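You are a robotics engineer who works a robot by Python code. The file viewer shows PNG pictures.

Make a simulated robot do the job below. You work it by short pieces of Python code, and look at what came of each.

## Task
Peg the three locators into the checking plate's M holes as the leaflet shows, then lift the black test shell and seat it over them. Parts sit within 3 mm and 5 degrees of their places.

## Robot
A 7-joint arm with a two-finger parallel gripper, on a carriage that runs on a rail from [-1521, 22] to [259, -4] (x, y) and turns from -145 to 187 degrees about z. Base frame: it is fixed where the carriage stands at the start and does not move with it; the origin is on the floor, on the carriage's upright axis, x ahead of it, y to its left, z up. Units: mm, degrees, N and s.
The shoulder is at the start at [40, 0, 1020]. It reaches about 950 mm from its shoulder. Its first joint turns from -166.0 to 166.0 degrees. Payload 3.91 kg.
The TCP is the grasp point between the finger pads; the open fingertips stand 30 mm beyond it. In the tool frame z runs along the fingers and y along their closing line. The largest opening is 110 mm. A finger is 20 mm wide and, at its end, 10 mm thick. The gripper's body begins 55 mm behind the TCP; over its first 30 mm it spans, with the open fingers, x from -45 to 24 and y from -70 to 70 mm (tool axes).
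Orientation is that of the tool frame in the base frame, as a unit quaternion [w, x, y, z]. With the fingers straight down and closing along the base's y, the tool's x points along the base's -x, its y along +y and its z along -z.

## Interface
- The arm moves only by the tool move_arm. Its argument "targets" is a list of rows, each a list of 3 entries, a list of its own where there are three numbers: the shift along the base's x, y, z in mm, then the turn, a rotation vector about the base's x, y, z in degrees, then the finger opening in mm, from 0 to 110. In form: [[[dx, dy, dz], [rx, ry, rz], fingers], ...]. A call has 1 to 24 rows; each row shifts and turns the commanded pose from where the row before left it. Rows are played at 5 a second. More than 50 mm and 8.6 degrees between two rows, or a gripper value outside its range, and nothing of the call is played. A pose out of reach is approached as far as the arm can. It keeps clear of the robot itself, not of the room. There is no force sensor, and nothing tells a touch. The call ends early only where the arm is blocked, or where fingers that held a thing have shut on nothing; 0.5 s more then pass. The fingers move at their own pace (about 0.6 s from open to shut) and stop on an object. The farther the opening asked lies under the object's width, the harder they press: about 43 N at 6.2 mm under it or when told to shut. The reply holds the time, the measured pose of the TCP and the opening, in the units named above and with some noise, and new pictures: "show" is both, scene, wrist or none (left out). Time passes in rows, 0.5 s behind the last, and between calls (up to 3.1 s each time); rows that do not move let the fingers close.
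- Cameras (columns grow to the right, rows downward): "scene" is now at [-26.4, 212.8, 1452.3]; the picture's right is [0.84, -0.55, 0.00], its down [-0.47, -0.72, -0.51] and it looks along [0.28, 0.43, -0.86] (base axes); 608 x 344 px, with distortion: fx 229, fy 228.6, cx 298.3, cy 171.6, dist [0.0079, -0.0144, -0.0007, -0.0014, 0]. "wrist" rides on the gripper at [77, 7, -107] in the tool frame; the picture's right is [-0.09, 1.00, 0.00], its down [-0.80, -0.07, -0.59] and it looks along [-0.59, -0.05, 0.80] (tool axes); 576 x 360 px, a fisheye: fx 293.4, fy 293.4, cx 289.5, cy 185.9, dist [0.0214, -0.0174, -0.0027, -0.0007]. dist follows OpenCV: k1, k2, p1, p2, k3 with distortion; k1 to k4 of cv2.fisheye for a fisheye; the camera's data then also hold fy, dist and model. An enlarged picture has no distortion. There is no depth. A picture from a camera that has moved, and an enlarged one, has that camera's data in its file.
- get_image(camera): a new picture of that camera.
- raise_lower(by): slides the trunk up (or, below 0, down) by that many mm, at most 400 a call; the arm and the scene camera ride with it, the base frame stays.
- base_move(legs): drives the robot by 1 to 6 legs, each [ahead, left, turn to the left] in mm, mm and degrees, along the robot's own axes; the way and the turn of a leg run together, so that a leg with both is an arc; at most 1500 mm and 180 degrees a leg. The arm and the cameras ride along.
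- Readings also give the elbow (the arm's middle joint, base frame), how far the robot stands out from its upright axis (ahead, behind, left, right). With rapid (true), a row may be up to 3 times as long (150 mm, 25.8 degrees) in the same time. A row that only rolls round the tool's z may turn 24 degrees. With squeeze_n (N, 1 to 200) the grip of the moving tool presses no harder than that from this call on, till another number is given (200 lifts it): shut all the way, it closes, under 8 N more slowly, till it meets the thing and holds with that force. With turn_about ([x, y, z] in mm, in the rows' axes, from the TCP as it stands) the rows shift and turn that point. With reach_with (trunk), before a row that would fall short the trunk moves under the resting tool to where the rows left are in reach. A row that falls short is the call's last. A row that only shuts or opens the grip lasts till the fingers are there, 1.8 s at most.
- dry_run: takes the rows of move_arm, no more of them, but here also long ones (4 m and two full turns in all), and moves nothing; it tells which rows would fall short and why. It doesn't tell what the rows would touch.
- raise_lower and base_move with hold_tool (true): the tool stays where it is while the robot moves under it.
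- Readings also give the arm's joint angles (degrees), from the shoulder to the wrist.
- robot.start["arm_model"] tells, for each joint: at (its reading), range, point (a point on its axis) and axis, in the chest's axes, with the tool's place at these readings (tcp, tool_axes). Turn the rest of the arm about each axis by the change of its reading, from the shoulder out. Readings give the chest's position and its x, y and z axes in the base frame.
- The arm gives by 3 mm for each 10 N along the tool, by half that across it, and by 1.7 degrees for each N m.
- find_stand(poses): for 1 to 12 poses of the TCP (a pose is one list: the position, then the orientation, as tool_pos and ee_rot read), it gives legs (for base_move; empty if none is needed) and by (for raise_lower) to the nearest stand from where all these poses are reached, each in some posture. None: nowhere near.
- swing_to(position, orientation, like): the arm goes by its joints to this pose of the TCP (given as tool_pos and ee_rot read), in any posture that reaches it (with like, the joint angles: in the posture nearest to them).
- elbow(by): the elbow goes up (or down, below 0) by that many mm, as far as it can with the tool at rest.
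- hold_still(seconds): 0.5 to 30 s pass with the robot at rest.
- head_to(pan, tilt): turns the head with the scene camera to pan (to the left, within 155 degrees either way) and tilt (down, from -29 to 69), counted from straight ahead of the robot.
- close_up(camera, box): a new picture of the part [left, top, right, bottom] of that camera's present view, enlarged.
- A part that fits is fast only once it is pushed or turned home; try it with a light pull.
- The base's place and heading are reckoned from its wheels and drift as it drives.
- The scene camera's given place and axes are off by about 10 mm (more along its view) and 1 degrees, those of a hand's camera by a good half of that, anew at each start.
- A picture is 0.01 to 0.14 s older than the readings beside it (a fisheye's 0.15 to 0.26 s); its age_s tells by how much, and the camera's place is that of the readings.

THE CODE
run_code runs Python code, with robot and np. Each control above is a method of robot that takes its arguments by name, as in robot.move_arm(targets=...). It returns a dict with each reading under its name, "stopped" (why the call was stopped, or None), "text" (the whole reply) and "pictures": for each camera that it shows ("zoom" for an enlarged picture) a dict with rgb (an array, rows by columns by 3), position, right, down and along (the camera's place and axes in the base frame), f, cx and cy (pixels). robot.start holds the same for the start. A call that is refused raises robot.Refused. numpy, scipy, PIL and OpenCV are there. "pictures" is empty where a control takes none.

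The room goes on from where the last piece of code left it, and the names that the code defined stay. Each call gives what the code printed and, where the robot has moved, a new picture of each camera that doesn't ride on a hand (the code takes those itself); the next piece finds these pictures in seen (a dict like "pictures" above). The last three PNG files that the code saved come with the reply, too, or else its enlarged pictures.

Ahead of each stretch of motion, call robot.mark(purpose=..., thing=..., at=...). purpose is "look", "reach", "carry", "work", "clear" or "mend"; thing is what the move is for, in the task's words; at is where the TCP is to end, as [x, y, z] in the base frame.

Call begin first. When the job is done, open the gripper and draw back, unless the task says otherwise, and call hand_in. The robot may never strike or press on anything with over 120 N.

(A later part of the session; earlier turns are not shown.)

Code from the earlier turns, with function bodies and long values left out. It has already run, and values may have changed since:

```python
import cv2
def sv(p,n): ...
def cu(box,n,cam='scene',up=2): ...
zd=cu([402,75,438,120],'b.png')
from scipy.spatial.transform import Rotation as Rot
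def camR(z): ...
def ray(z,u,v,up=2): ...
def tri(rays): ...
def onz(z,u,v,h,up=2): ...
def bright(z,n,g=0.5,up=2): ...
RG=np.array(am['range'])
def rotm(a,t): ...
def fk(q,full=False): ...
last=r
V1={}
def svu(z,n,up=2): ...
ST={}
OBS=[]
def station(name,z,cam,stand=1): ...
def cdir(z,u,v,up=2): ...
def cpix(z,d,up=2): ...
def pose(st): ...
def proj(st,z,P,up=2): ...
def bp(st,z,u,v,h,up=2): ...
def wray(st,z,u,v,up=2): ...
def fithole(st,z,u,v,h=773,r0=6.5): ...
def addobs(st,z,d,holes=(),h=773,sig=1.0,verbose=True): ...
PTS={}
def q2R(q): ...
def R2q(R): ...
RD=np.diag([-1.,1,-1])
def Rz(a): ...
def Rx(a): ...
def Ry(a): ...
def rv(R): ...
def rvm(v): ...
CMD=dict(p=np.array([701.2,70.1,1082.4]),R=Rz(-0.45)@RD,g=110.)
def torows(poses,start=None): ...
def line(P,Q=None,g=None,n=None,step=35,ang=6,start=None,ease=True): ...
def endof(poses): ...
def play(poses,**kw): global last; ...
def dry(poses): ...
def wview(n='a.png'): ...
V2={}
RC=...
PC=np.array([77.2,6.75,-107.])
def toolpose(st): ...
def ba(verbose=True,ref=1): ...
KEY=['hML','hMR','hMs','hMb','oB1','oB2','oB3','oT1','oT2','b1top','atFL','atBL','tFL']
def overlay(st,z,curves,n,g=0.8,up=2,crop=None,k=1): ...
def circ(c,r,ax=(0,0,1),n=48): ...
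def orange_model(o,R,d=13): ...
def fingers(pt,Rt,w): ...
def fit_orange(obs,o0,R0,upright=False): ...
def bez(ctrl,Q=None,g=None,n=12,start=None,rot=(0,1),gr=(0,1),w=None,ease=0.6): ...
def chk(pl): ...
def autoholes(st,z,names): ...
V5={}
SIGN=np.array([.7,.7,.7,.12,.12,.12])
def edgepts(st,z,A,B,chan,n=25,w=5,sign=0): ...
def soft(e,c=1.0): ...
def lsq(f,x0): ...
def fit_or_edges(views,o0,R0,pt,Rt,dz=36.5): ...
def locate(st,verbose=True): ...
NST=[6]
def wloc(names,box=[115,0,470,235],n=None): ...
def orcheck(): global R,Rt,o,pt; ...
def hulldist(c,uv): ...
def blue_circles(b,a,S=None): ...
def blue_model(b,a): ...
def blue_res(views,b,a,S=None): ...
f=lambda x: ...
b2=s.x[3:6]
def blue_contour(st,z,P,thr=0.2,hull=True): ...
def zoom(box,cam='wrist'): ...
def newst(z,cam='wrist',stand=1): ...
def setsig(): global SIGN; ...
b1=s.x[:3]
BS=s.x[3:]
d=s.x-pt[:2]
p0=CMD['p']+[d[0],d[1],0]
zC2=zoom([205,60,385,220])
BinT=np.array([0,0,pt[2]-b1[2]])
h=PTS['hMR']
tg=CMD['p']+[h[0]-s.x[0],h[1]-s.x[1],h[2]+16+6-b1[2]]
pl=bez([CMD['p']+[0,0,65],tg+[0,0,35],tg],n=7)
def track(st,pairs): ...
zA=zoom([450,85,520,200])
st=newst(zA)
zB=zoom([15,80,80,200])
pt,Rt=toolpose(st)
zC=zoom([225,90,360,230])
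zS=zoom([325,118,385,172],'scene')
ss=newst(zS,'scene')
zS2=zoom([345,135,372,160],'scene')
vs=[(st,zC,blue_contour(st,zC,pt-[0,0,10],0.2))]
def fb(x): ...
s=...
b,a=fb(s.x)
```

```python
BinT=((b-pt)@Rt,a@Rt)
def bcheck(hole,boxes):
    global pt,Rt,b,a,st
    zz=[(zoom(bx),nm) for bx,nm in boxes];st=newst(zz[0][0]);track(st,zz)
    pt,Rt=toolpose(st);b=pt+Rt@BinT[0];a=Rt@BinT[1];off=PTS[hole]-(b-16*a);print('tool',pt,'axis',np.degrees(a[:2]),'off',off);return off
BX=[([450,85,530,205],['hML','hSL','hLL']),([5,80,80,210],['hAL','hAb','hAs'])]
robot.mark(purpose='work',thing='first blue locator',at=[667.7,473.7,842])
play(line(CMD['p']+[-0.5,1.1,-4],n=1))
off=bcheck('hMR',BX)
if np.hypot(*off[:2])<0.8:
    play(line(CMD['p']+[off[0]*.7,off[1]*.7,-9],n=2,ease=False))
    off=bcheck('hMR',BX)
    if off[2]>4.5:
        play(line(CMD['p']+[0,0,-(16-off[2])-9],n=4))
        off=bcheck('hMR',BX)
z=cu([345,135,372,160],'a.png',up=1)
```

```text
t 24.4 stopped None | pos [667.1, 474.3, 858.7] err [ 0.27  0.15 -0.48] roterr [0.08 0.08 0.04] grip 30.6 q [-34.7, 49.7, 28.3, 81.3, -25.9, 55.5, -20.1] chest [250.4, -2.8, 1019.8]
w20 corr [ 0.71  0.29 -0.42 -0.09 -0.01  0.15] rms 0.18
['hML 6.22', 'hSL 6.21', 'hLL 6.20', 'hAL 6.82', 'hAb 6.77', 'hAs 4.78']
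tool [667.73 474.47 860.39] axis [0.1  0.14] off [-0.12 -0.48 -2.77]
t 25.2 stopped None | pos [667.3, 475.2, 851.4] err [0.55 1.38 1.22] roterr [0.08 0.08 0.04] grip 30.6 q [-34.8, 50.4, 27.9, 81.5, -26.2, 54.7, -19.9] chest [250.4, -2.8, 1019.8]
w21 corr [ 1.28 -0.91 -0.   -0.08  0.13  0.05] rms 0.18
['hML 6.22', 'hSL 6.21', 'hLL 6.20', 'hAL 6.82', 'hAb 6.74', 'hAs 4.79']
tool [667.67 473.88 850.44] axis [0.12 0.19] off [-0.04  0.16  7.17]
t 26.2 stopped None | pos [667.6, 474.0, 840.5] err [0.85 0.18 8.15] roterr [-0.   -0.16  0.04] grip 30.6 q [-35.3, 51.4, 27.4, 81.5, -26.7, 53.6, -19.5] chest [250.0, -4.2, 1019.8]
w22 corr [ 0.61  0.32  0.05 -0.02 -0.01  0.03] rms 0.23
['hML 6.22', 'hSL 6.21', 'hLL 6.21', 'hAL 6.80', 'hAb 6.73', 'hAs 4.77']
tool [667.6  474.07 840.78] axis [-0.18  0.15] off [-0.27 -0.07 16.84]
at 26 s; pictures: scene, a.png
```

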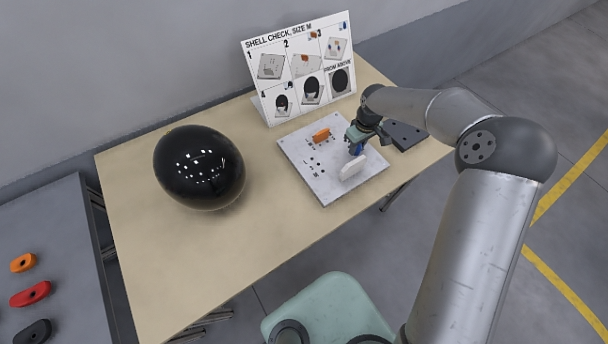

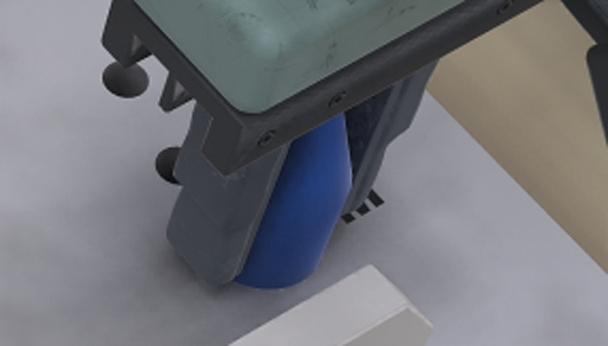

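```python
def boxw(lo,hi):
    x0,y0,z0=lo;x1,y1,z1=hi
    return np.array([[x0,y0,z0],[x1,y0,z0],[x1,y1,z0],[x0,y1,z0],[x0,y0,z0],[x0,y0,z1],[x1,y0,z1],[x1,y0,z0],[x1,y0,z1],[x1,y1,z1],[x1,y1,z0],[x1,y1,z1],[x0,y1,z1],[x0,y1,z0],[x0,y1,z1],[x0,y0,z1]],float)
def hand_model(pt,Rt):
    T=lambda P:P@Rt.T+pt
    return [T(boxw([-16,-16,-29],[16,16,0])@RC.T+PC),(T(boxw([-24,-62,-105],[24,62,-55])),1),(T(circ([0,0,-130],42)),3),(T(circ([0,0,-205],50,[0,1,0])),3)]
zS=zoom([335,70,405,165],'scene');ss=newst(zS,'scene')
overlay(ss,zS,hand_model(pt,Rt),'a.png')
overlay('s2',V2['sg'],hand_model(*toolpose('w2')),'b.png')
print('table edge',bp('s1',V1['parts'],1000,555,778),bp('s1',V1['parts'],1200,425,778),bp('s1',V1['plate'],900,645,778))
def chest():
    return np.array(last['chest position']),np.array(last['chest axes']).T
def ik(P,R,q0,ch=None,iters=100,wq=None,qpref=None):
    cp,cR=ch or chest();P=(np.array(P)-cp)@cR;R=cR.T@R;q=np.array(q0,float)
    for i in range(iters):
        p,Rt_,pts,axs=fk(q,True);e=np.concatenate([(P-p)/300,Rot.from_matrix(R@Rt_.T).as_rotvec()])
        if np.linalg.norm(e)<1e-4: break
        J=np.concatenate([np.cross(axs,p-pts).T/300,axs.T]);free=np.ones(7)
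        for k in range(3):
            Jf=J*free;dq=np.degrees(Jf.T@np.linalg.solve(Jf@Jf.T+1e-3*np.eye(6),e))
            bad=((q<=RG[:,0]+1e-6)&(dq<0))|((q>=RG[:,1]-1e-6)&(dq>0))
            if not bad.any(): break
            free[bad]=0
        dq*=min(1,15/(np.abs(dq).max()+1e-9));q=np.clip(q+dq,RG[:,0],RG[:,1])
    return q,np.linalg.norm(e)
def simulate(pl,q0=None,ch=None,every=1):
    q=np.array(last['joint angles']) if q0 is None else q0
    for i,(P,R,g) in enumerate(pl):
        q,e=ik(P,R,q,ch)
        if i%every==0 or i==len(pl)-1 or e>1e-3: print(i,np.round(P),q.round(0),'FAIL %.3f'%e if e>1e-3 else '')
    return q
vs2=[(s_,z_,blue_contour(s_,z_,b2+[0,30,0],0.12)) for s_,z_ in (('s0',zd),('s1',V1['blues']),('w1',V1['w_st']),('w2',V2['bl']),('w5',V5['bl']))]
az=lambda t:np.array([np.sin(np.radians(t)),np.cos(np.radians(t)),0])
s=lsq(lambda x:soft(np.concatenate(blue_res(vs2,x[:3],az(x[3]))),0.3),[*b2,0]);print(s.x,np.sqrt((s.fun.reshape(5,-1)**2).mean(1)))
b2=s.x[:3];a2=az(s.x[3])
G2=b2+18*a2;Rg=Rz(-2)@Rx(45)@Rz(90)@RD;print(Rg[:,2],Rg[:,0])
Pg=G2-24*Rg[:,2]
pl=line(Pg+[0,0,50],Rg,n=6);pl+=line(Pg,n=1,start=endof(pl))
G3=np.array([779.5,362,b2[2]]);R3=Rx(45)@Rz(90)@RD;R4=Rx(-45)@Rz(90)@RD
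pl+=line(G3-24*R3[:,2],R3,n=3,start=endof(pl));pl+=line(G3-24*R4[:,2],R4,n=5,start=endof(pl))
R5=Rz(-65)@R3;pl+=line(PTS['hML']+[0,0,18]-24*R5[:,2],R5,n=6,start=endof(pl))
simulate(pl);dry(pl);
```

```text
table edge [928.3  298.59 778.  ] [1051.95  295.85  778.  ] [610.13 291.95 778.  ]
[877.13 576.95 793.3   -0.8 ] [0.31 0.25 0.27 0.31 0.52]
[ 0.02  0.71 -0.71] [-0.02 -0.71 -0.71]
0 [690. 485. 835.] [-33.  53.  29.  79. -26.  50. -22.] 
1 [727. 504. 840.] [-29.  56.  32.  74. -24.  46. -27.] 
2 [772. 526. 846.] [-25.  61.  36.  67. -22.  43. -34.] 
3 [816. 548. 852.] [-22.  68.  42.  57. -20.  41. -42.] 
4 [853. 566. 857.] [-22.  75.  48.  46. -18.  42. -50.] 
5 [876. 578. 860.] [-24.  80.  52.  36. -16.  45. -55.] 
6 [876. 578. 810.] [-25.  85.  52.  33. -16.  43. -58.] 
7 [848. 511. 810.] [-10.  76.  52.  63. -17.  30. -58.] 
8 [807. 412. 810.] [  5.  69.  54.  88. -17.  21. -60.] 
9 [780. 345. 810.] [ 15.  67.  56. 100. -18.  18. -64.] 
10 [780. 350. 810.] [  4.  58.  45.  97. -17.  24. -55.] 
11 [780. 358. 810.] [-14.  52.  29.  88. -21.  39. -43.] 
12 [780. 366. 810.] [-30.  57.  18.  73. -27.  62. -34.] 
13 [780. 374. 810.] [-40.  67.  11.  55. -32.  86. -33.] 
14 [780. 379. 810.] [-45.  77.   7.  39. -36. 101. -37.] 
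15 [749. 389. 813.] [-44.  67.  10.  56. -32.  89. -23.] 
16 [701. 405. 818.] [-45.  55.  11.  76. -28.  68.  -4.] 
17 [644. 424. 823.] [-50.  44.   8.  96. -28.  44.  19.] 
18 [587. 443. 829.] [-69.  37.  -8. 111. -37.  21.  53.] 
19 [539. 459. 834.] [-106.   44.  -41.  120.  -42.    3.   88.] 
20 [509. 469. 836.] [-124.   54.  -56.  122.  -33.   -3.   99.] 
every row is in reach
at 26 s; pictures: scene, a.png, b.png
```

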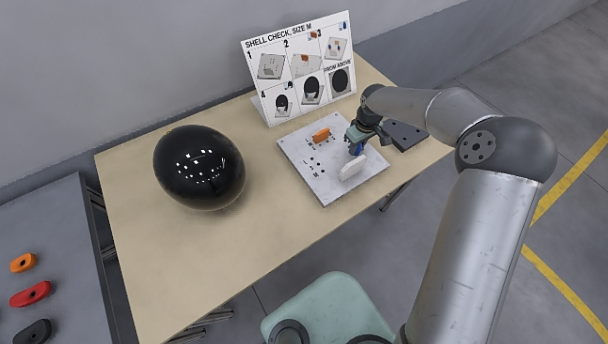

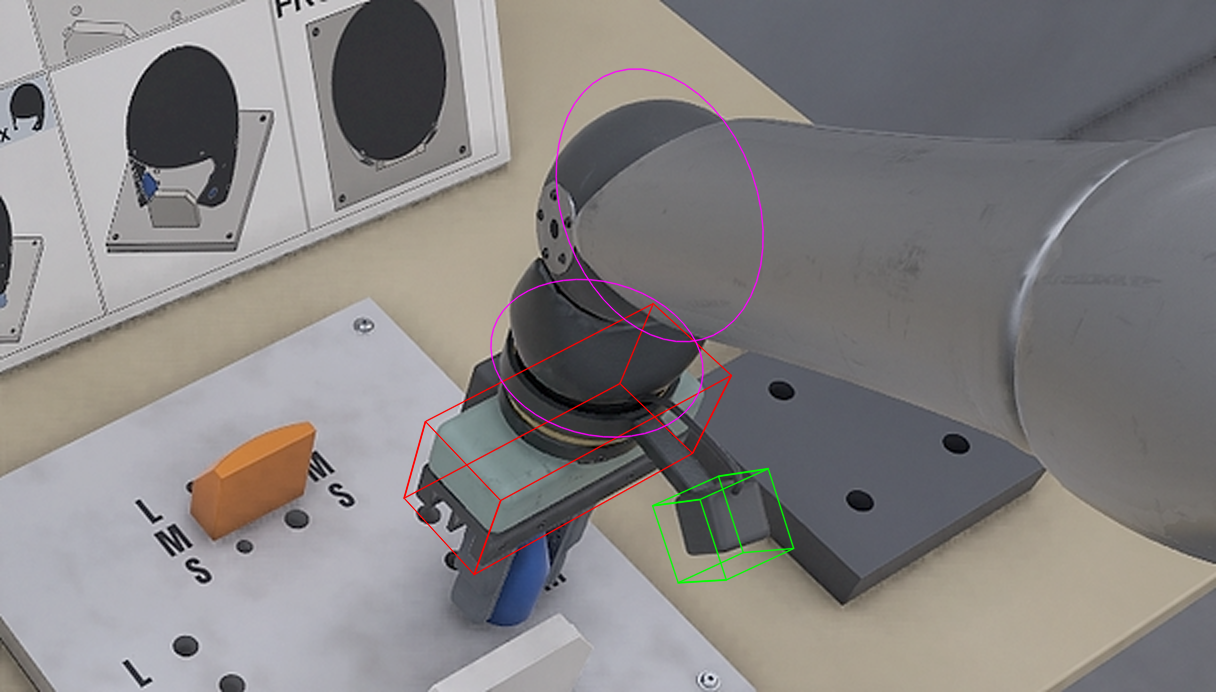

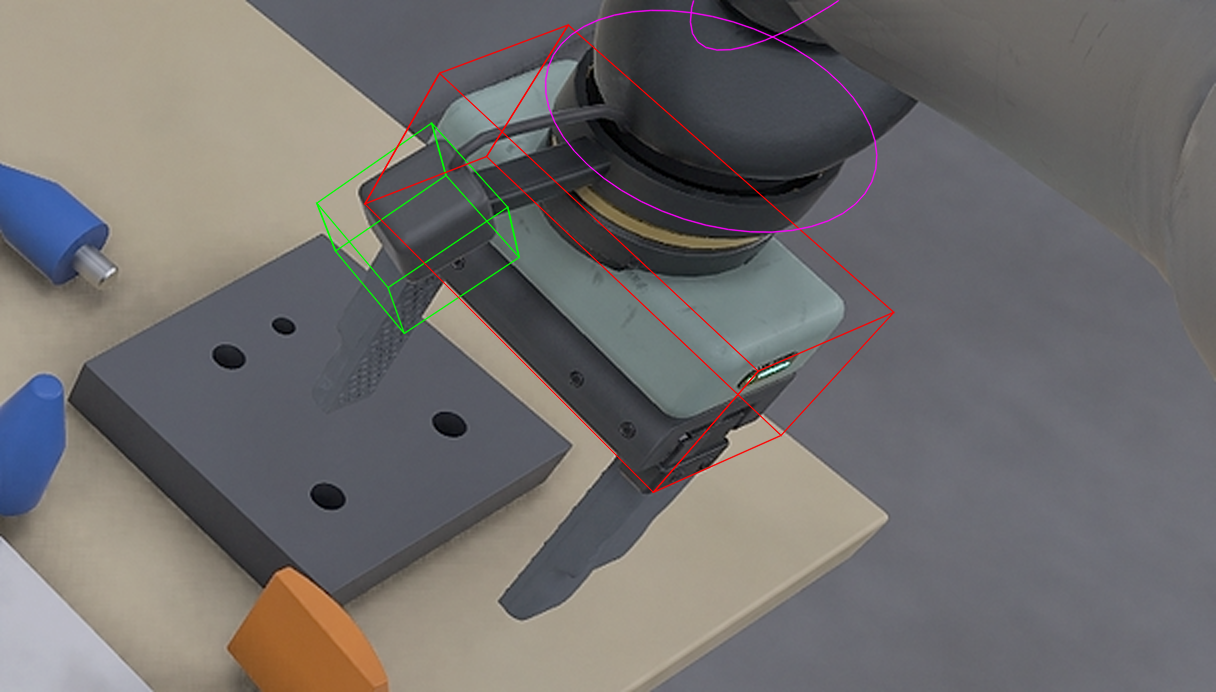

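```python
robot.mark(purpose='clear',thing='first blue locator',at=[667.7,473.7,900])
p0=CMD['p']+[0,0,7.5]
play([(p0,CMD['R'],22),(p0,CMD['R'],52)])
robot.mark(purpose='reach',thing='lying blue locator',at=Pg.round(1).tolist())
pl=line(p0+[0,0,45],None,None,n=2,ease=False)
pl+=bez([p0+[0,0,100],Pg+[-30,-40,110],Pg+[0,-15,42]],Rg,64,n=9,start=endof(pl),ease=0.25,rot=(0.1,1));chk(pl)
print(np.array([p[0] for p in pl]).round(0).tolist());dry(pl)
play(pl)
w=wview()
```

```text
t 26.9 stopped None | pos [667.0, 475.5, 838.4] err [ 0.25  1.68 -1.45] roterr [0.08 0.08 0.04] grip 51.7 q [-35.1, 51.3, 27.5, 81.7, -26.5, 53.5, -19.6] chest [250.9, -3.6, 1019.8]
11 max step 32.6 max turn 6.3
[[667.0, 474.0, 862.0], [667.0, 474.0, 885.0], [678.0, 478.0, 905.0], [702.0, 487.0, 914.0], [730.0, 497.0, 917.0], [760.0, 509.0, 915.0], [790.0, 521.0, 909.0], [818.0, 533.0, 899.0], [843.0, 544.0, 887.0], [864.0, 555.0, 871.0], [876.0, 563.0, 852.0]]
every row is in reach
t 30.6 stopped None | pos [875.9, 564.4, 851.0] err [-0.39  1.41 -1.27] roterr [0.   0.01 0.07] grip 64.6 q [-21.3, 78.4, 49.2, 41.7, -12.1, 41.8, -57.5] chest [250.9, -3.6, 1020.0]
at 31 s; pictures: scene, a.png
```

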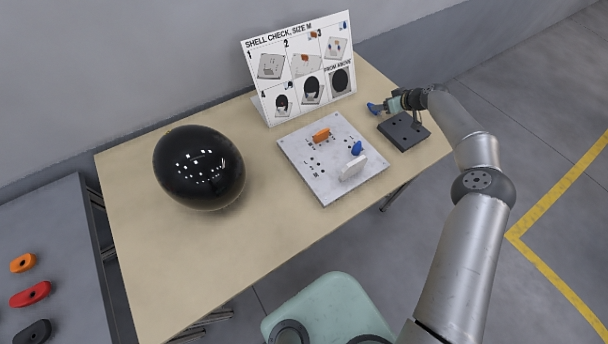

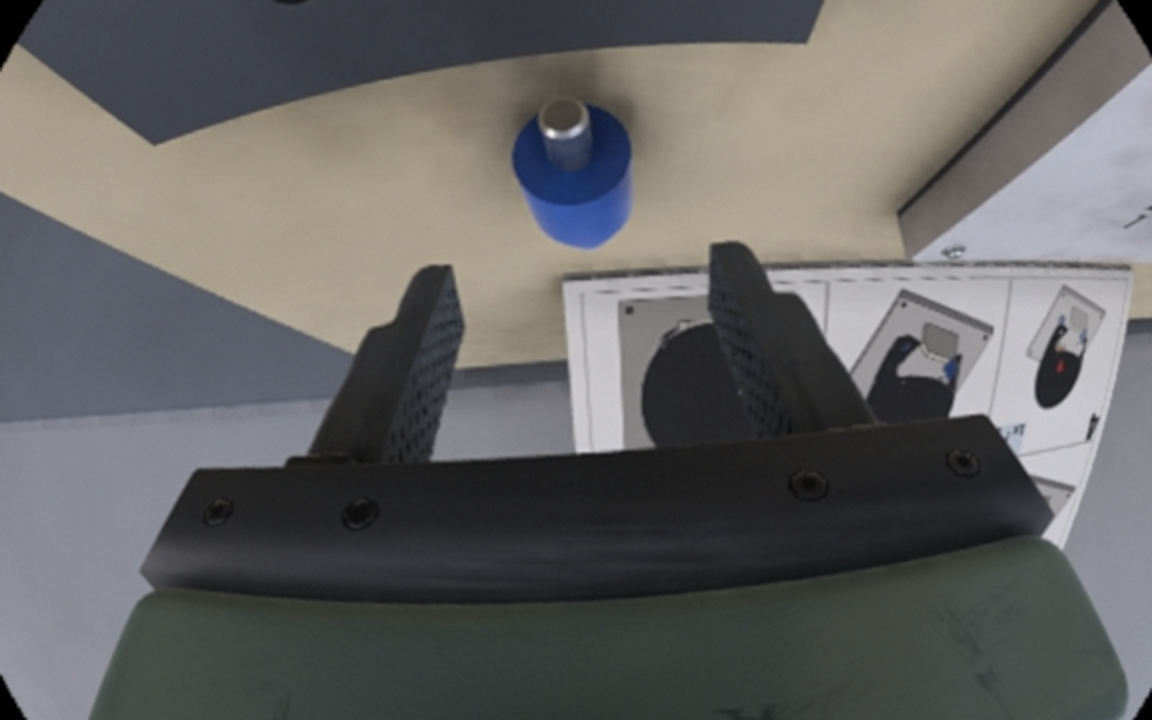

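```python
zC=zoom([245,40,330,130]);st=newst(zC);pt,Rt=toolpose(st)
vs=[(st,zC,blue_contour(st,zC,b2+[0,30,0],0.15))]
s=lsq(lambda x:np.concatenate([soft(np.concatenate(blue_res(vs,x[:3],az(x[3]))),0.3),[(x[1]-b2[1])/0.5]]),[*b2,0]);print(s.x,b2,pt,CMD['p'])
overlay(st,zC,blue_model(s.x[:3],az(s.x[3])),'a.png',up=1)
LF=dict(w=zoom([415,125,570,235]));svu(LF['w'],'b.png')
LF['st']=st
d_g=(s.x[:3]+18*az(s.x[3])-24*Rg[:,2])-pt;print(d_g)
```

```text
[876.42 576.96 795.64  -0.6 ] [877.13 576.95 793.3 ] [875.85 563.61 852.07] [876.29 562.99 852.27]
[ -0.21  14.39 -39.45]
at 31 s; pictures: a.png, b.png
```

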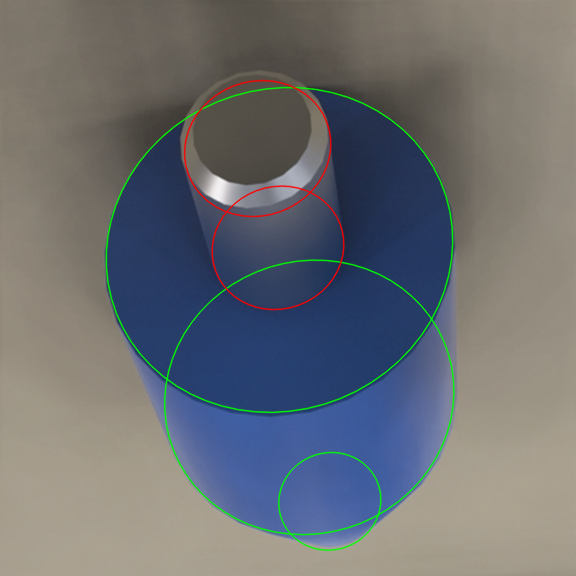

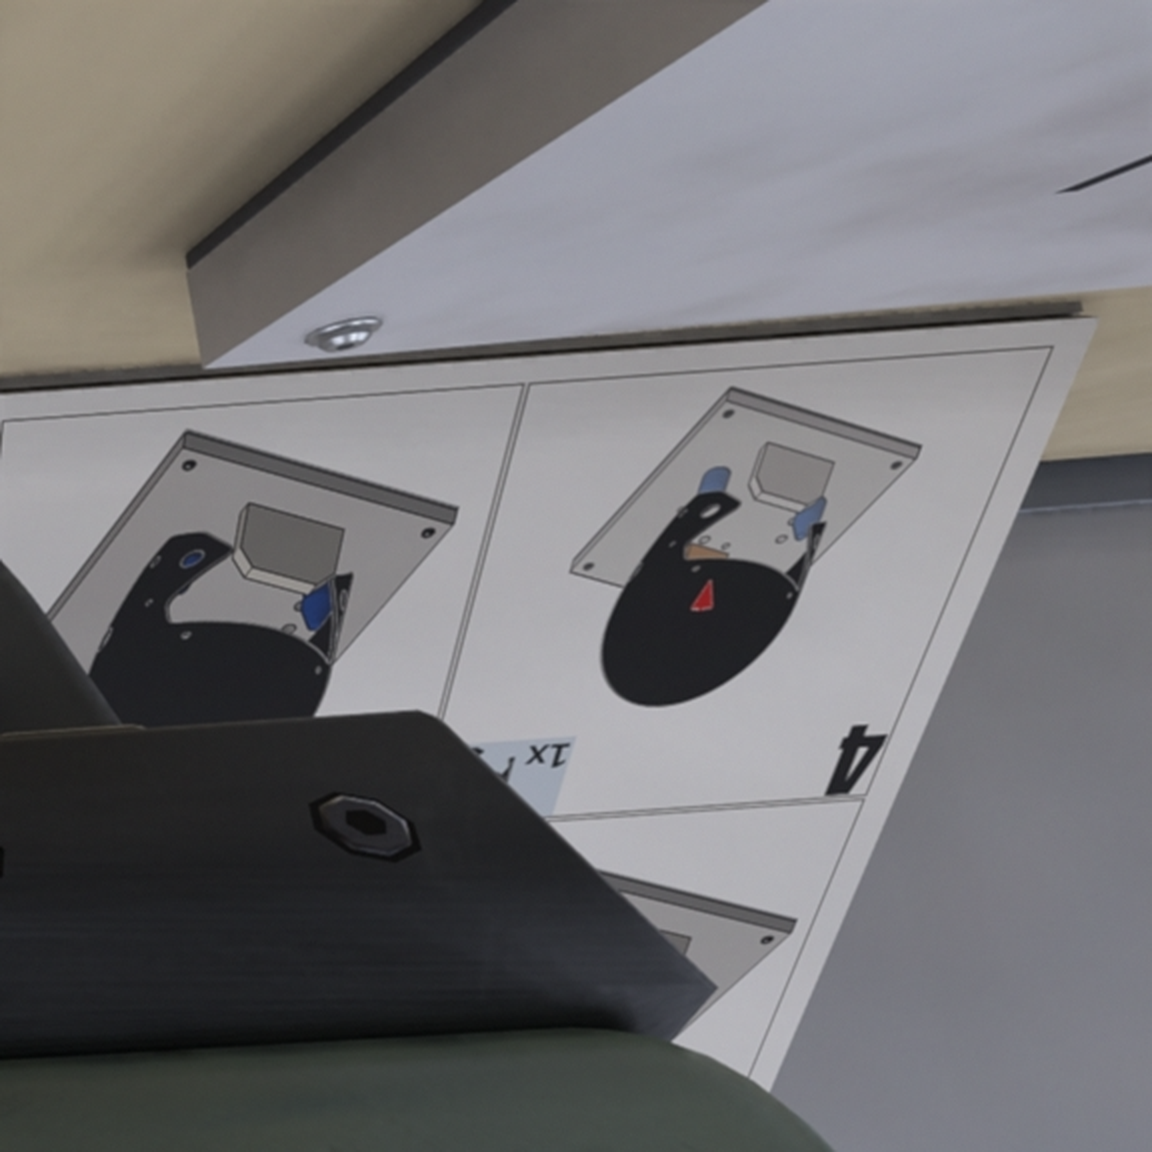

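```python
play(line(CMD['p']+d_g,None,56,n=3))
zC=zoom([235,100,345,205]);st=newst(zC);pt,Rt=toolpose(st)
vs=[(st,zC,blue_contour(st,zC,b2+[0,30,0],0.15))]
s=lsq(lambda x:np.concatenate([soft(np.concatenate(blue_res(vs,x[:3],az(x[3]))),0.3),[(x[1]-b2[1])/3,x[3]/2]]),[*b2,0]);print(s.x,pt)
d=(s.x[:3]+18*az(s.x[3])-24*Rt[:,2])-pt;print(d)
overlay(st,zC,blue_model(s.x[:3],az(s.x[3])),'a.png',up=1)
if abs(d[0])<2.5 and abs(d[2])<2.5 and abs(d[1])<4:
    p0=CMD['p'].copy()
    play([(p0,CMD['R'],44),(p0,CMD['R'],22)])
    zC2=zoom([235,100,345,205]);svu(zC2,'b.png',1)
z=cu([358,85,425,135],'c.png',up=1)
```

```text
t 31.7 stopped None | pos [873.8, 579.8, 814.3] err [-2.28  2.42  1.48] roterr [-0.03  0.13  0.21] grip 55.7 q [-24.8, 83.8, 49.2, 34.4, -12.0, 42.7, -59.5] chest [250.9, -3.6, 1020.0]
[875.37 576.11 795.78  -0.72] [874.62 578.38 814.3 ]
[ 0.04 -1.23 -1.54]
t 32.7 stopped None | pos [873.9, 579.8, 814.4] err [-2.18  2.42  1.58] roterr [-0.03  0.13  0.21] grip 31.1 q [-24.8, 83.8, 49.2, 34.4, -12.0, 42.7, -59.5] chest [250.9, -3.6, 1020.0]
at 33 s; pictures: scene, a.png, b.png, c.png
```

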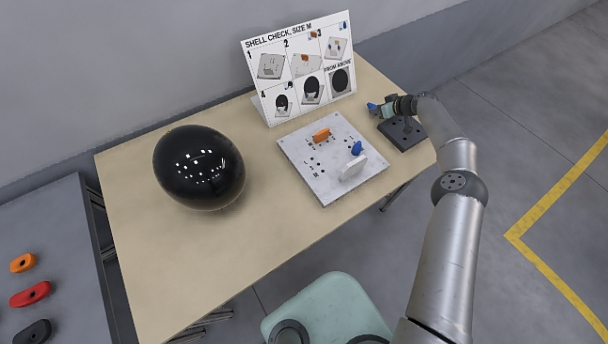

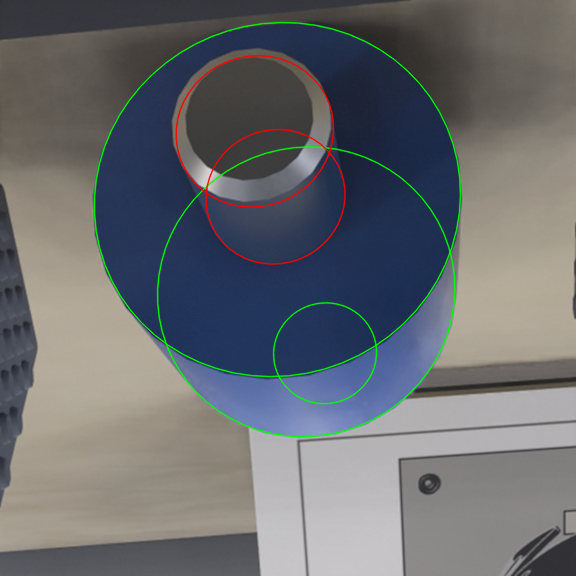

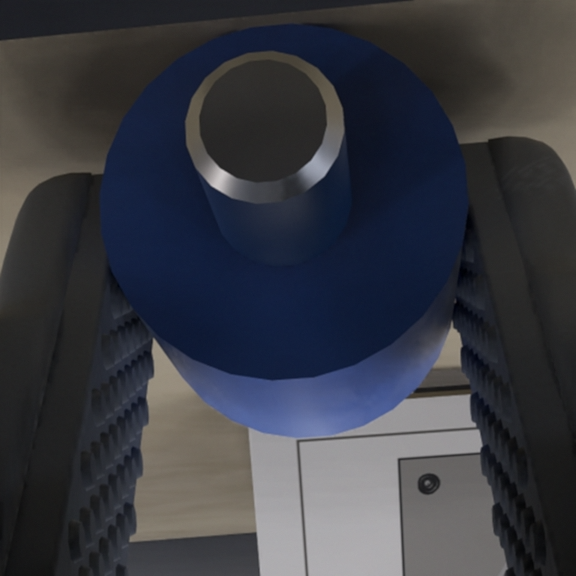

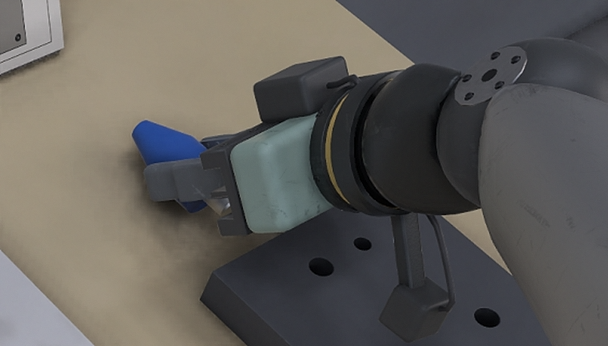

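```python
zg=CMD['p'][2];P3=np.array([779.5,345,zg])
robot.mark(purpose='carry',thing='second blue locator',at=P3.round(1).tolist())
pl=bez([CMD['p']+[0,0,95],P3+[10,25,75],P3+[0,0,1]],R3,n=11);chk(pl);print(np.array([p[0] for p in pl]).round(0).tolist());dry(pl)
play(pl)
w=wview()
zS=zoom([375,135,425,180],'scene');ss=newst(zS,'scene');svu(zS,'b.png')
```

```text
11 max step 35.9 max turn 0.2
[[875.0, 575.0, 828.0], [871.0, 565.0, 848.0], [862.0, 544.0, 864.0], [850.0, 515.0, 874.0], [837.0, 483.0, 877.0], [823.0, 450.0, 875.0], [810.0, 418.0, 868.0], [798.0, 390.0, 857.0], [788.0, 367.0, 843.0], [782.0, 352.0, 827.0], [780.0, 345.0, 814.0]]
every row is in reach
t 35.4 stopped None | pos [778.5, 347.0, 813.9] err [-1.    2.    0.08] roterr [-0.31  0.06  0.29] grip 31.1 q [14.7, 65.1, 54.8, 100.4, -13.0, 18.1, -67.3] chest [250.9, -3.5, 1020.0]
at 35 s; pictures: scene, a.png, b.png
```

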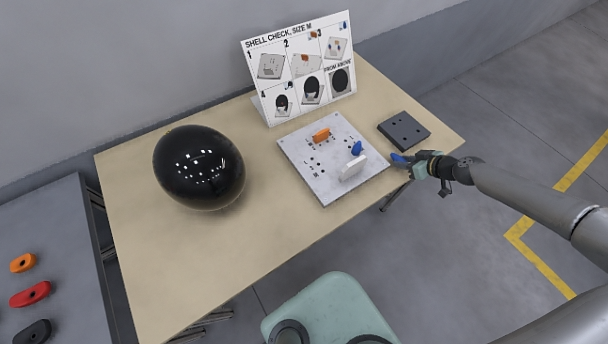

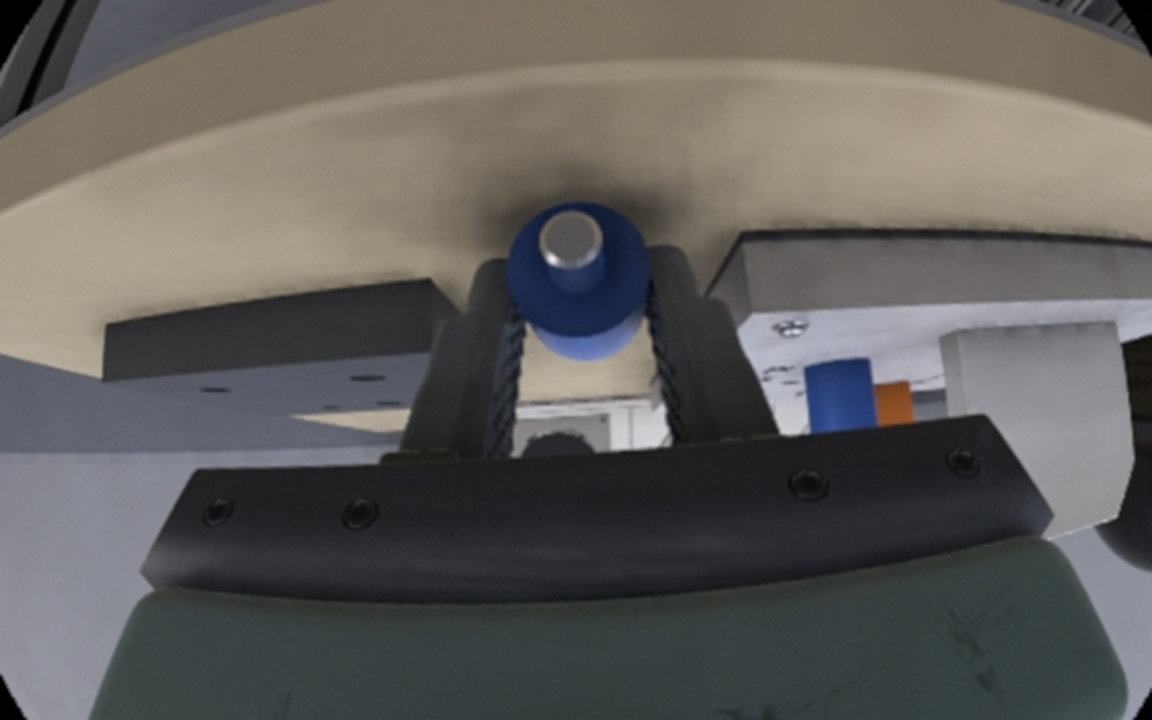

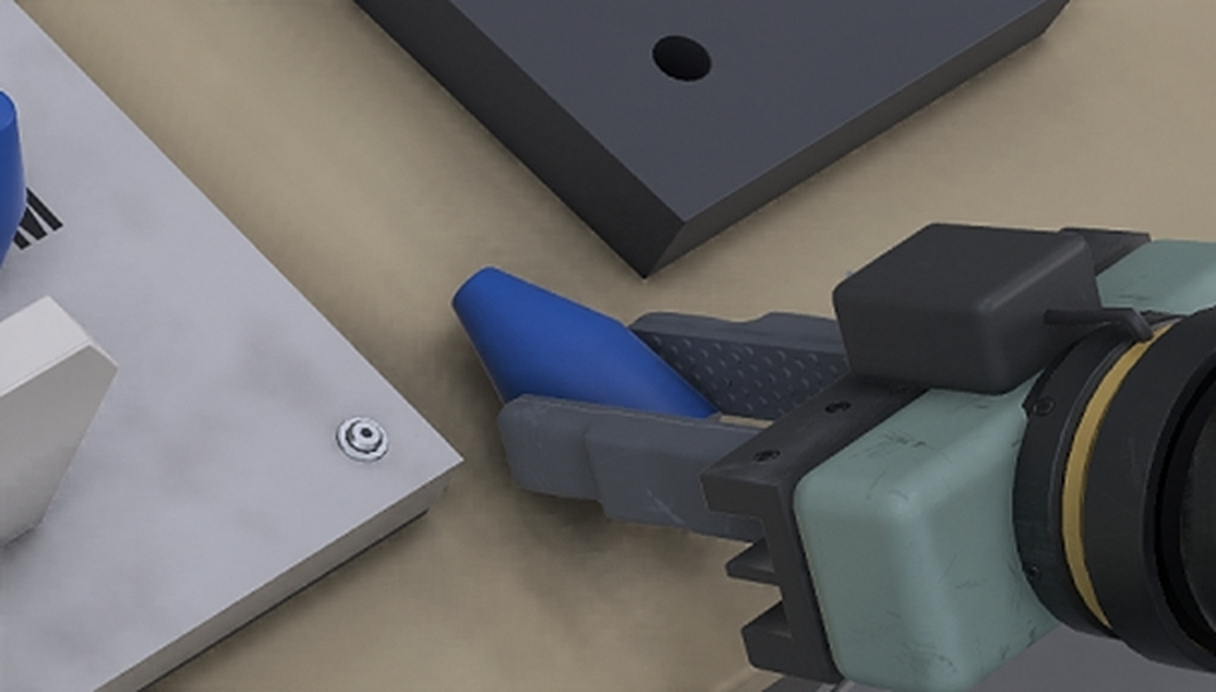

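```python
zq=zoom([530,150,576,300]);SH={};stq=newst(zq);SH[stq]=zq
G3=CMD['p']+24*R3[:,2]+[0,-1.2,-1.5-1.0]
p0=CMD['p']+[0,0,-1.5]
play([(p0,R3,22),(p0,R3,47)])
pl=[];n=13
for i in range(1,n+1):
    t=i/n;u=0.6*t+0.4*(3*t*t-2*t**3);Q=Rx(-90*u)@R3;pl.append((G3-24*Q[:,2]+[0,0,0.5+5*np.sin(np.pi*t)],Q,47))
chk(pl);dry(pl)
robot.mark(purpose='reach',thing='second blue locator',at=pl[-1][0].round(1).tolist())
play(pl)
w=wview()
zS=zoom([365,125,425,180],'scene');ss=newst(zS,'scene');svu(zS,'b.png')
```

```text
t 36.0 stopped None | pos [777.4, 345.1, 811.3] err [-2.1   0.1  -1.02] roterr [-0.31  0.06  0.29] grip 47.0 q [14.7, 65.2, 54.7, 100.3, -13.1, 18.1, -67.3] chest [250.9, -3.6, 1020.0]
13 max step 3.5 max turn 8.3
every row is in reach
t 39.1 stopped None | pos [777.8, 377.8, 811.2] err [-1.7   0.06 -0.62] roterr [ 0.18  0.13 -0.32] grip 47.0 q [-44.8, 75.5, 8.4, 40.6, -36.0, 100.6, -35.6] chest [250.8, -3.8, 1020.1]
at 39 s; pictures: scene, a.png, b.png
```

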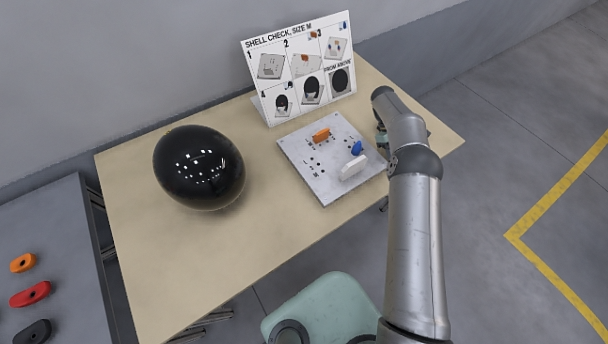

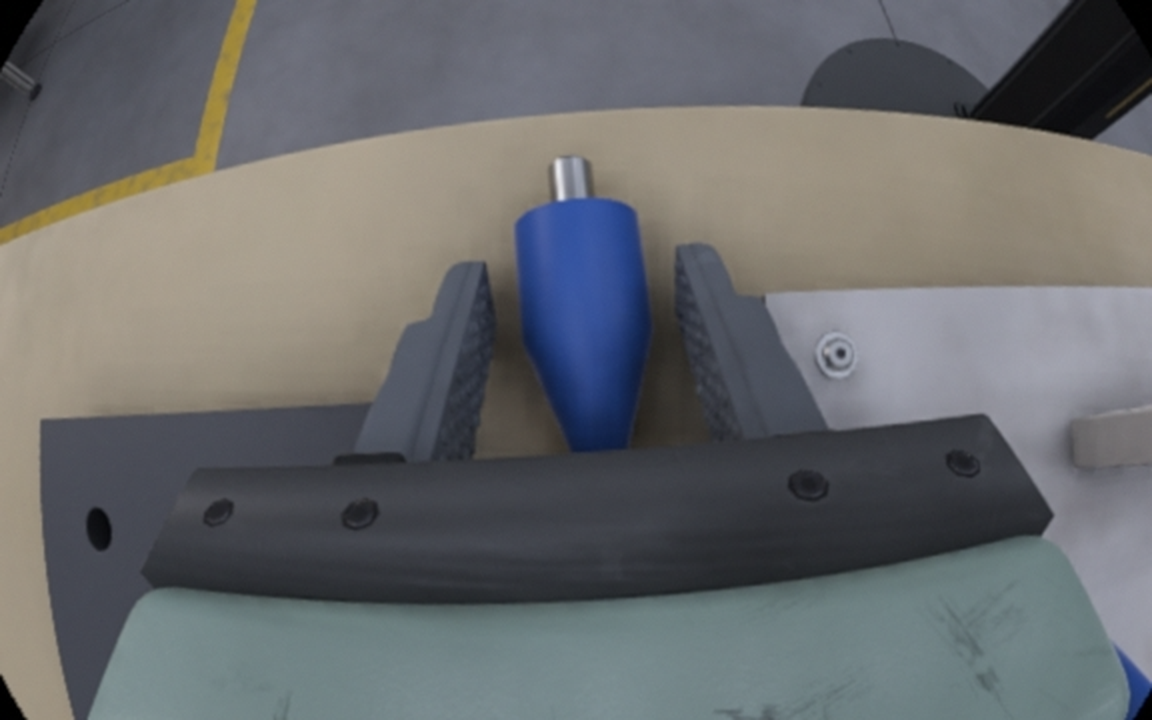

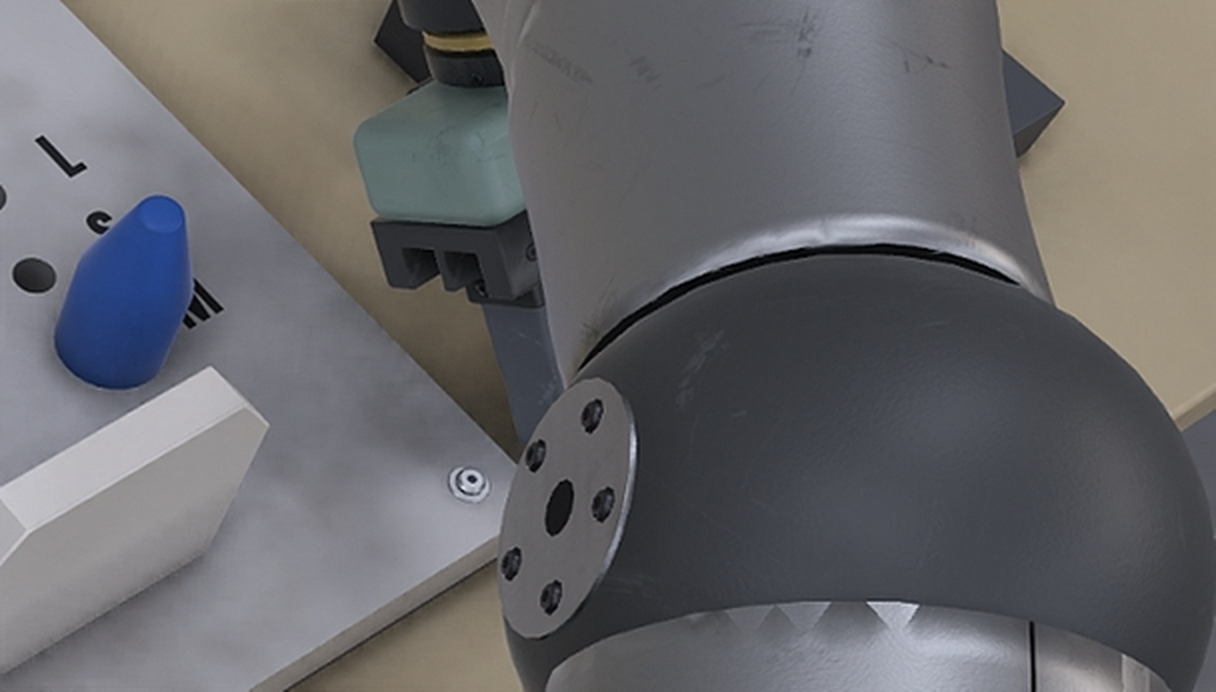

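```python
zq=zoom([440,0,576,120]);svu(zq,'c.png',1)
play([(CMD['p'],CMD['R'],22)])
zC=zoom([215,70,370,230]);st=newst(zC);pt,Rt=toolpose(st)
c=blue_contour(st,zC,G3,0.2);lim=c[:,1].max()-14;c=c[c[:,1]<lim]
vs=[(st,zC,c)]
s=lsq(lambda x:np.concatenate([soft(np.concatenate(blue_res(vs,x[:3],az(x[3]))),0.3),[(x[2]-794)/0.7,x[3]/2]]),[*(G3-[0,18,0]),0]);print(s.x,pt,np.sqrt((s.fun**2).mean()))
b,a=s.x[:3],az(s.x[3]);BinT=((b-pt)@Rt,a@Rt);print(BinT)
def blue_model(b,a): return blue_circles(b,a)+[(circ(b-np.array(a)*16,5.95,a),1),(circ(b,5.95,a),1)]
overlay(st,zC,blue_model(b,a),'a.png')
def boxpts(lo,hi,d=8):
    g=[np.linspace(l,h,int(np.ceil((h-l)/d))+1) for l,h in zip(lo,hi)];P=np.stack(np.meshgrid(*g,indexing='ij'),-1).reshape(-1,3)
    return P[((P==np.array(lo))|(P==np.array(hi))).any(1)]
def handpts(w,fing=True):
    P=[boxpts([-24,-62,-105],[24,62,-55]),boxpts([-45,-22,-100],[-24,22,-62]),boxpts([-14,-14,-29],[14,14,0])@RC.T+PC,boxpts([30,-3,-128],[85,14,-112])]
    P+=[circ([0,0,z],43,n=24) for z in np.arange(-110,-246,-15)]
    if fing:
        for sg in(1,-1): P+=[boxpts([-10,w/2,-55],[10,w/2+15,10],5)*[1,sg,1],boxpts([-10,w/2,10],[10,w/2+10,30],5)*[1,sg,1]]
    return np.concatenate(P)
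OB=dict(table=([-100,292,740],[1050,950,778]),plate=([454,367,778],[739,672,801.5]),white=([545,408,801],[646,422,861]),whitetop=([556,408,801],[636,422,885]),orange=([569,577,801],[626,607,852]),blue1=([652,458,801],[684,490,861]),stand=([825,384,778],[967,526,801.5]),leaflet=([480,735,778],[900,950,1130]))
def clear(P,skip=()):
    out={}
    for k,(lo,hi) in OB.items():
        if k in skip: continue
        d=np.maximum(np.array(lo)-P,P-np.array(hi));out[k]=(np.linalg.norm(np.maximum(d,0),axis=1)+np.minimum(d.max(1),0)).min()
    k=min(out,key=out.get);return k,round(float(out[k]))
R5=Rz(-68)@R3
cor=np.cross(R5@BinT[1],[0,0,1]);R5=rvm(np.degrees(cor))@R5
P5=PTS['hML']+[0,0,17+10]-R5@BinT[0]+(CMD['p']-pt)*0.5
pl=bez([CMD['p']+[0,0,130],[560,400,1020],P5+[-25,0,90],P5],R5,n=17,rot=(0.05,0.95));chk(pl)
HP=np.concatenate([handpts(32)]+blue_circles(BinT[0],BinT[1])+[circ(BinT[0]-17*BinT[1],6,BinT[1])])
print([clear(HP@Q.T+P) for P,Q,g in pl]);simulate(pl,every=3);dry(pl);
```

```text
t 39.6 stopped None | pos [778.2, 378.0, 811.2] err [-1.3   0.26 -0.62] roterr [-0.26  0.27 -0.2 ] grip 30.7 q [-44.9, 76.0, 8.2, 39.5, -36.1, 101.4, -36.2] chest [250.9, -3.6, 1020.1]
[779.38 340.41 793.85  -0.03] [779.45 376.66 812.07] 0.3076949235735076
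(array([12.65, -0.17, 38.55]), array([-0.71,  0.  , -0.71]))
17 max step 32.9 max turn 8.1
[('table', 12), ('plate', 15), ('plate', 28), ('plate', 43), ('plate', 58), ('whitetop', 54), ('whitetop', 37), ('whitetop', 28), ('whitetop', 25), ('whitetop', 21), ('whitetop', 17), ('whitetop', 15), ('whitetop', 28), ('whitetop', 31), ('white', 32), ('plate', 22), ('plate', 10)]
0 [779. 378. 825.] [-45.  74.   8.  42. -36. 101. -36.] 
3 [754. 381. 883.] [-42.  57.  11.  62. -30.  87. -19.] 
6 [685. 394. 938.] [-43.  38.  12.  85. -25.  68.   1.] 
9 [594. 419. 962.] [-52.  24.  10. 105. -27.  47.  31.] 
12 [518. 452. 935.] [-75.  22.  -1. 117. -51.  32.  81.] 
15 [505. 469. 877.] [-95.  32. -18. 122. -87.  27. 139.] 
16 [508. 469. 865.] [-95.  34. -19. 122. -90.  27. 144.] 
every row is in reach
at 40 s; pictures: scene, c.png, a.png
```

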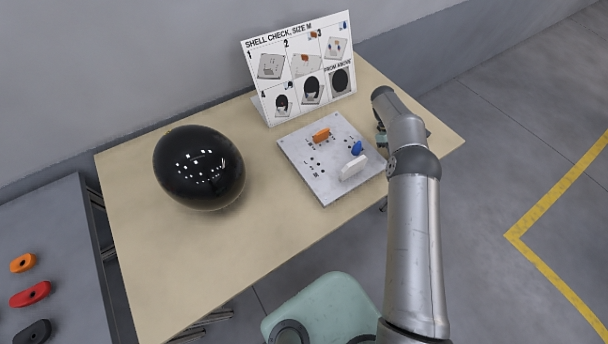

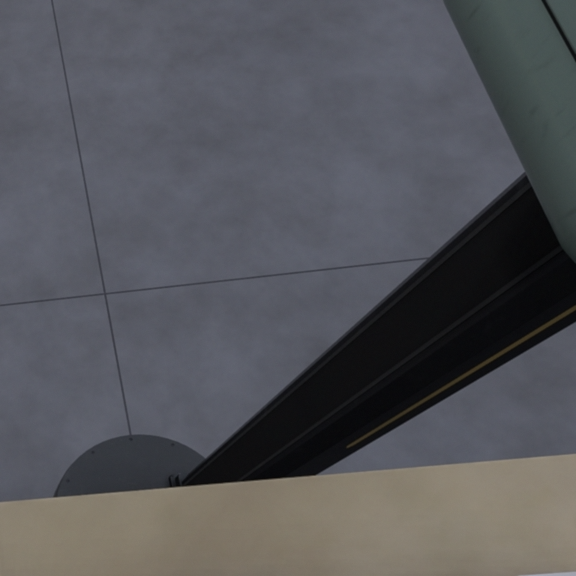

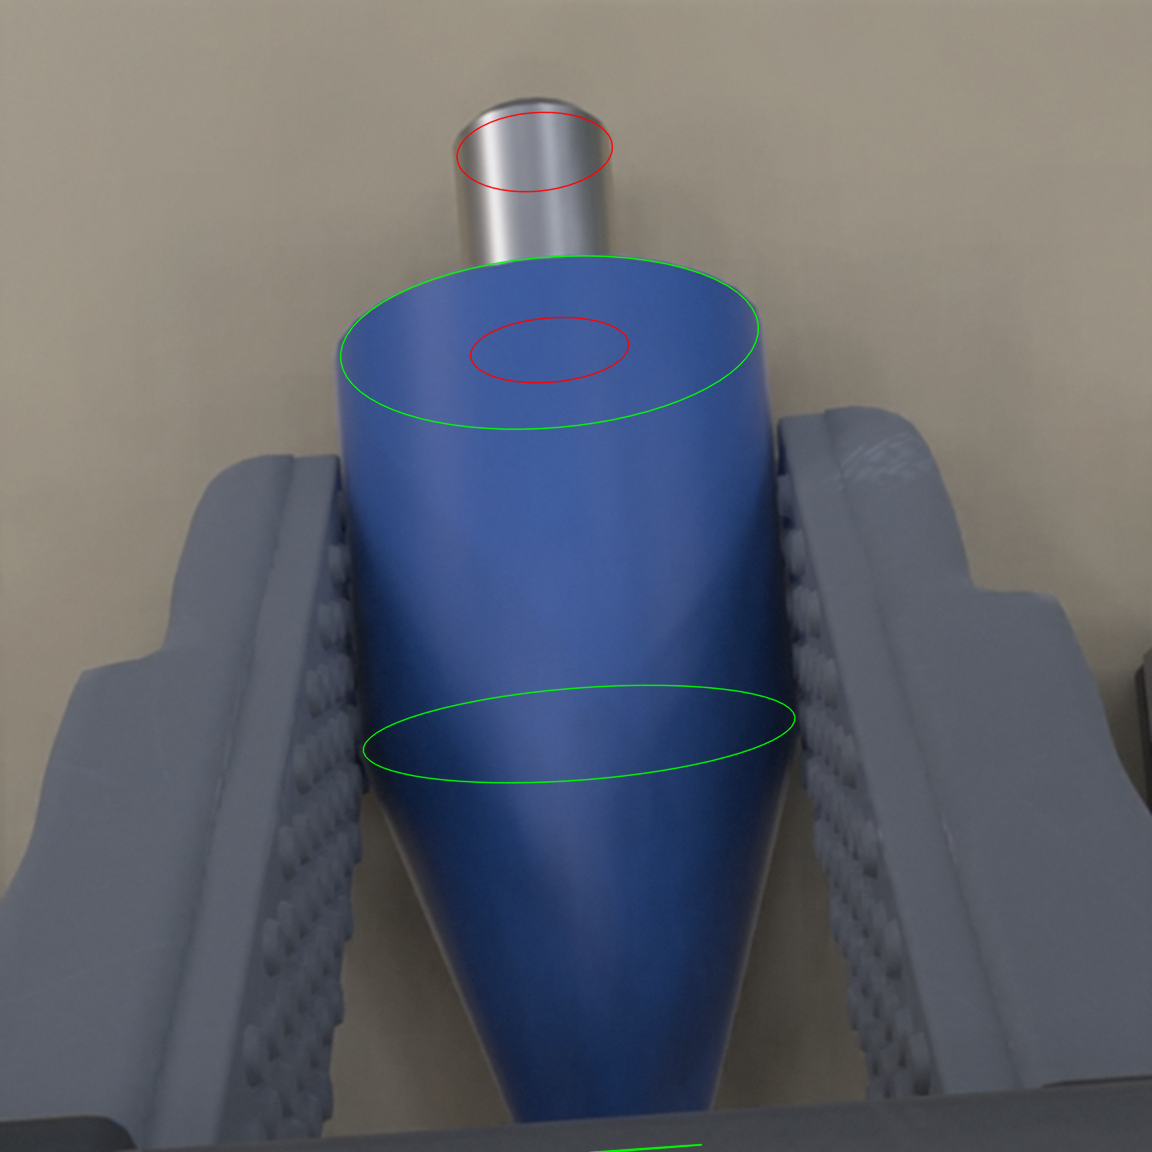

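```python
R5=Rz(-64)@R3
cor=np.cross(R5@BinT[1],[0,0,1]);R5=rvm(np.degrees(cor))@R5
P5=PTS['hML']+[0,0,17+10]-R5@BinT[0]
print('seated',clear(handpts(50)@R5.T+P5-[0,0,27],skip=('plate',)),clear(handpts(50)@R5.T+P5-[0,0,27]))
pl=bez([CMD['p']+[0,0,150],[560,400,1050],P5+[-25,0,105],P5],R5,n=17,rot=(0.05,0.95));chk(pl)
print([clear(HP@Q.T+P) for P,Q,g in pl]);dry(pl)
robot.mark(purpose='carry',thing='second blue locator',at=(P5-[0,0,27]).round(1).tolist())
play(pl)
w=wview()
zS=zoom([285,130,345,190],'scene');ss=newst(zS,'scene');svu(zS,'b.png')
```

```text
seated ('white', 17) ('plate', 8)
17 max step 35.2 max turn 8.0
[('plate', 13), ('plate', 16), ('plate', 32), ('plate', 50), ('plate', 68), ('whitetop', 64), ('whitetop', 49), ('whitetop', 44), ('whitetop', 44), ('whitetop', 41), ('whitetop', 35), ('whitetop', 28), ('whitetop', 35), ('whitetop', 33), ('white', 32), ('plate', 23), ('plate', 10)]
every row is in reach
t 43.4 stopped None | pos [505.8, 469.7, 864.6] err [-2.31  2.01 -0.17] roterr [-0.26  0.19  0.28] grip 30.7 q [-92.1, 33.1, -15.8, 123.2, -98.1, 26.6, 146.5] chest [251.0, -3.6, 1020.1]
at 43 s; pictures: scene, a.png, b.png
```

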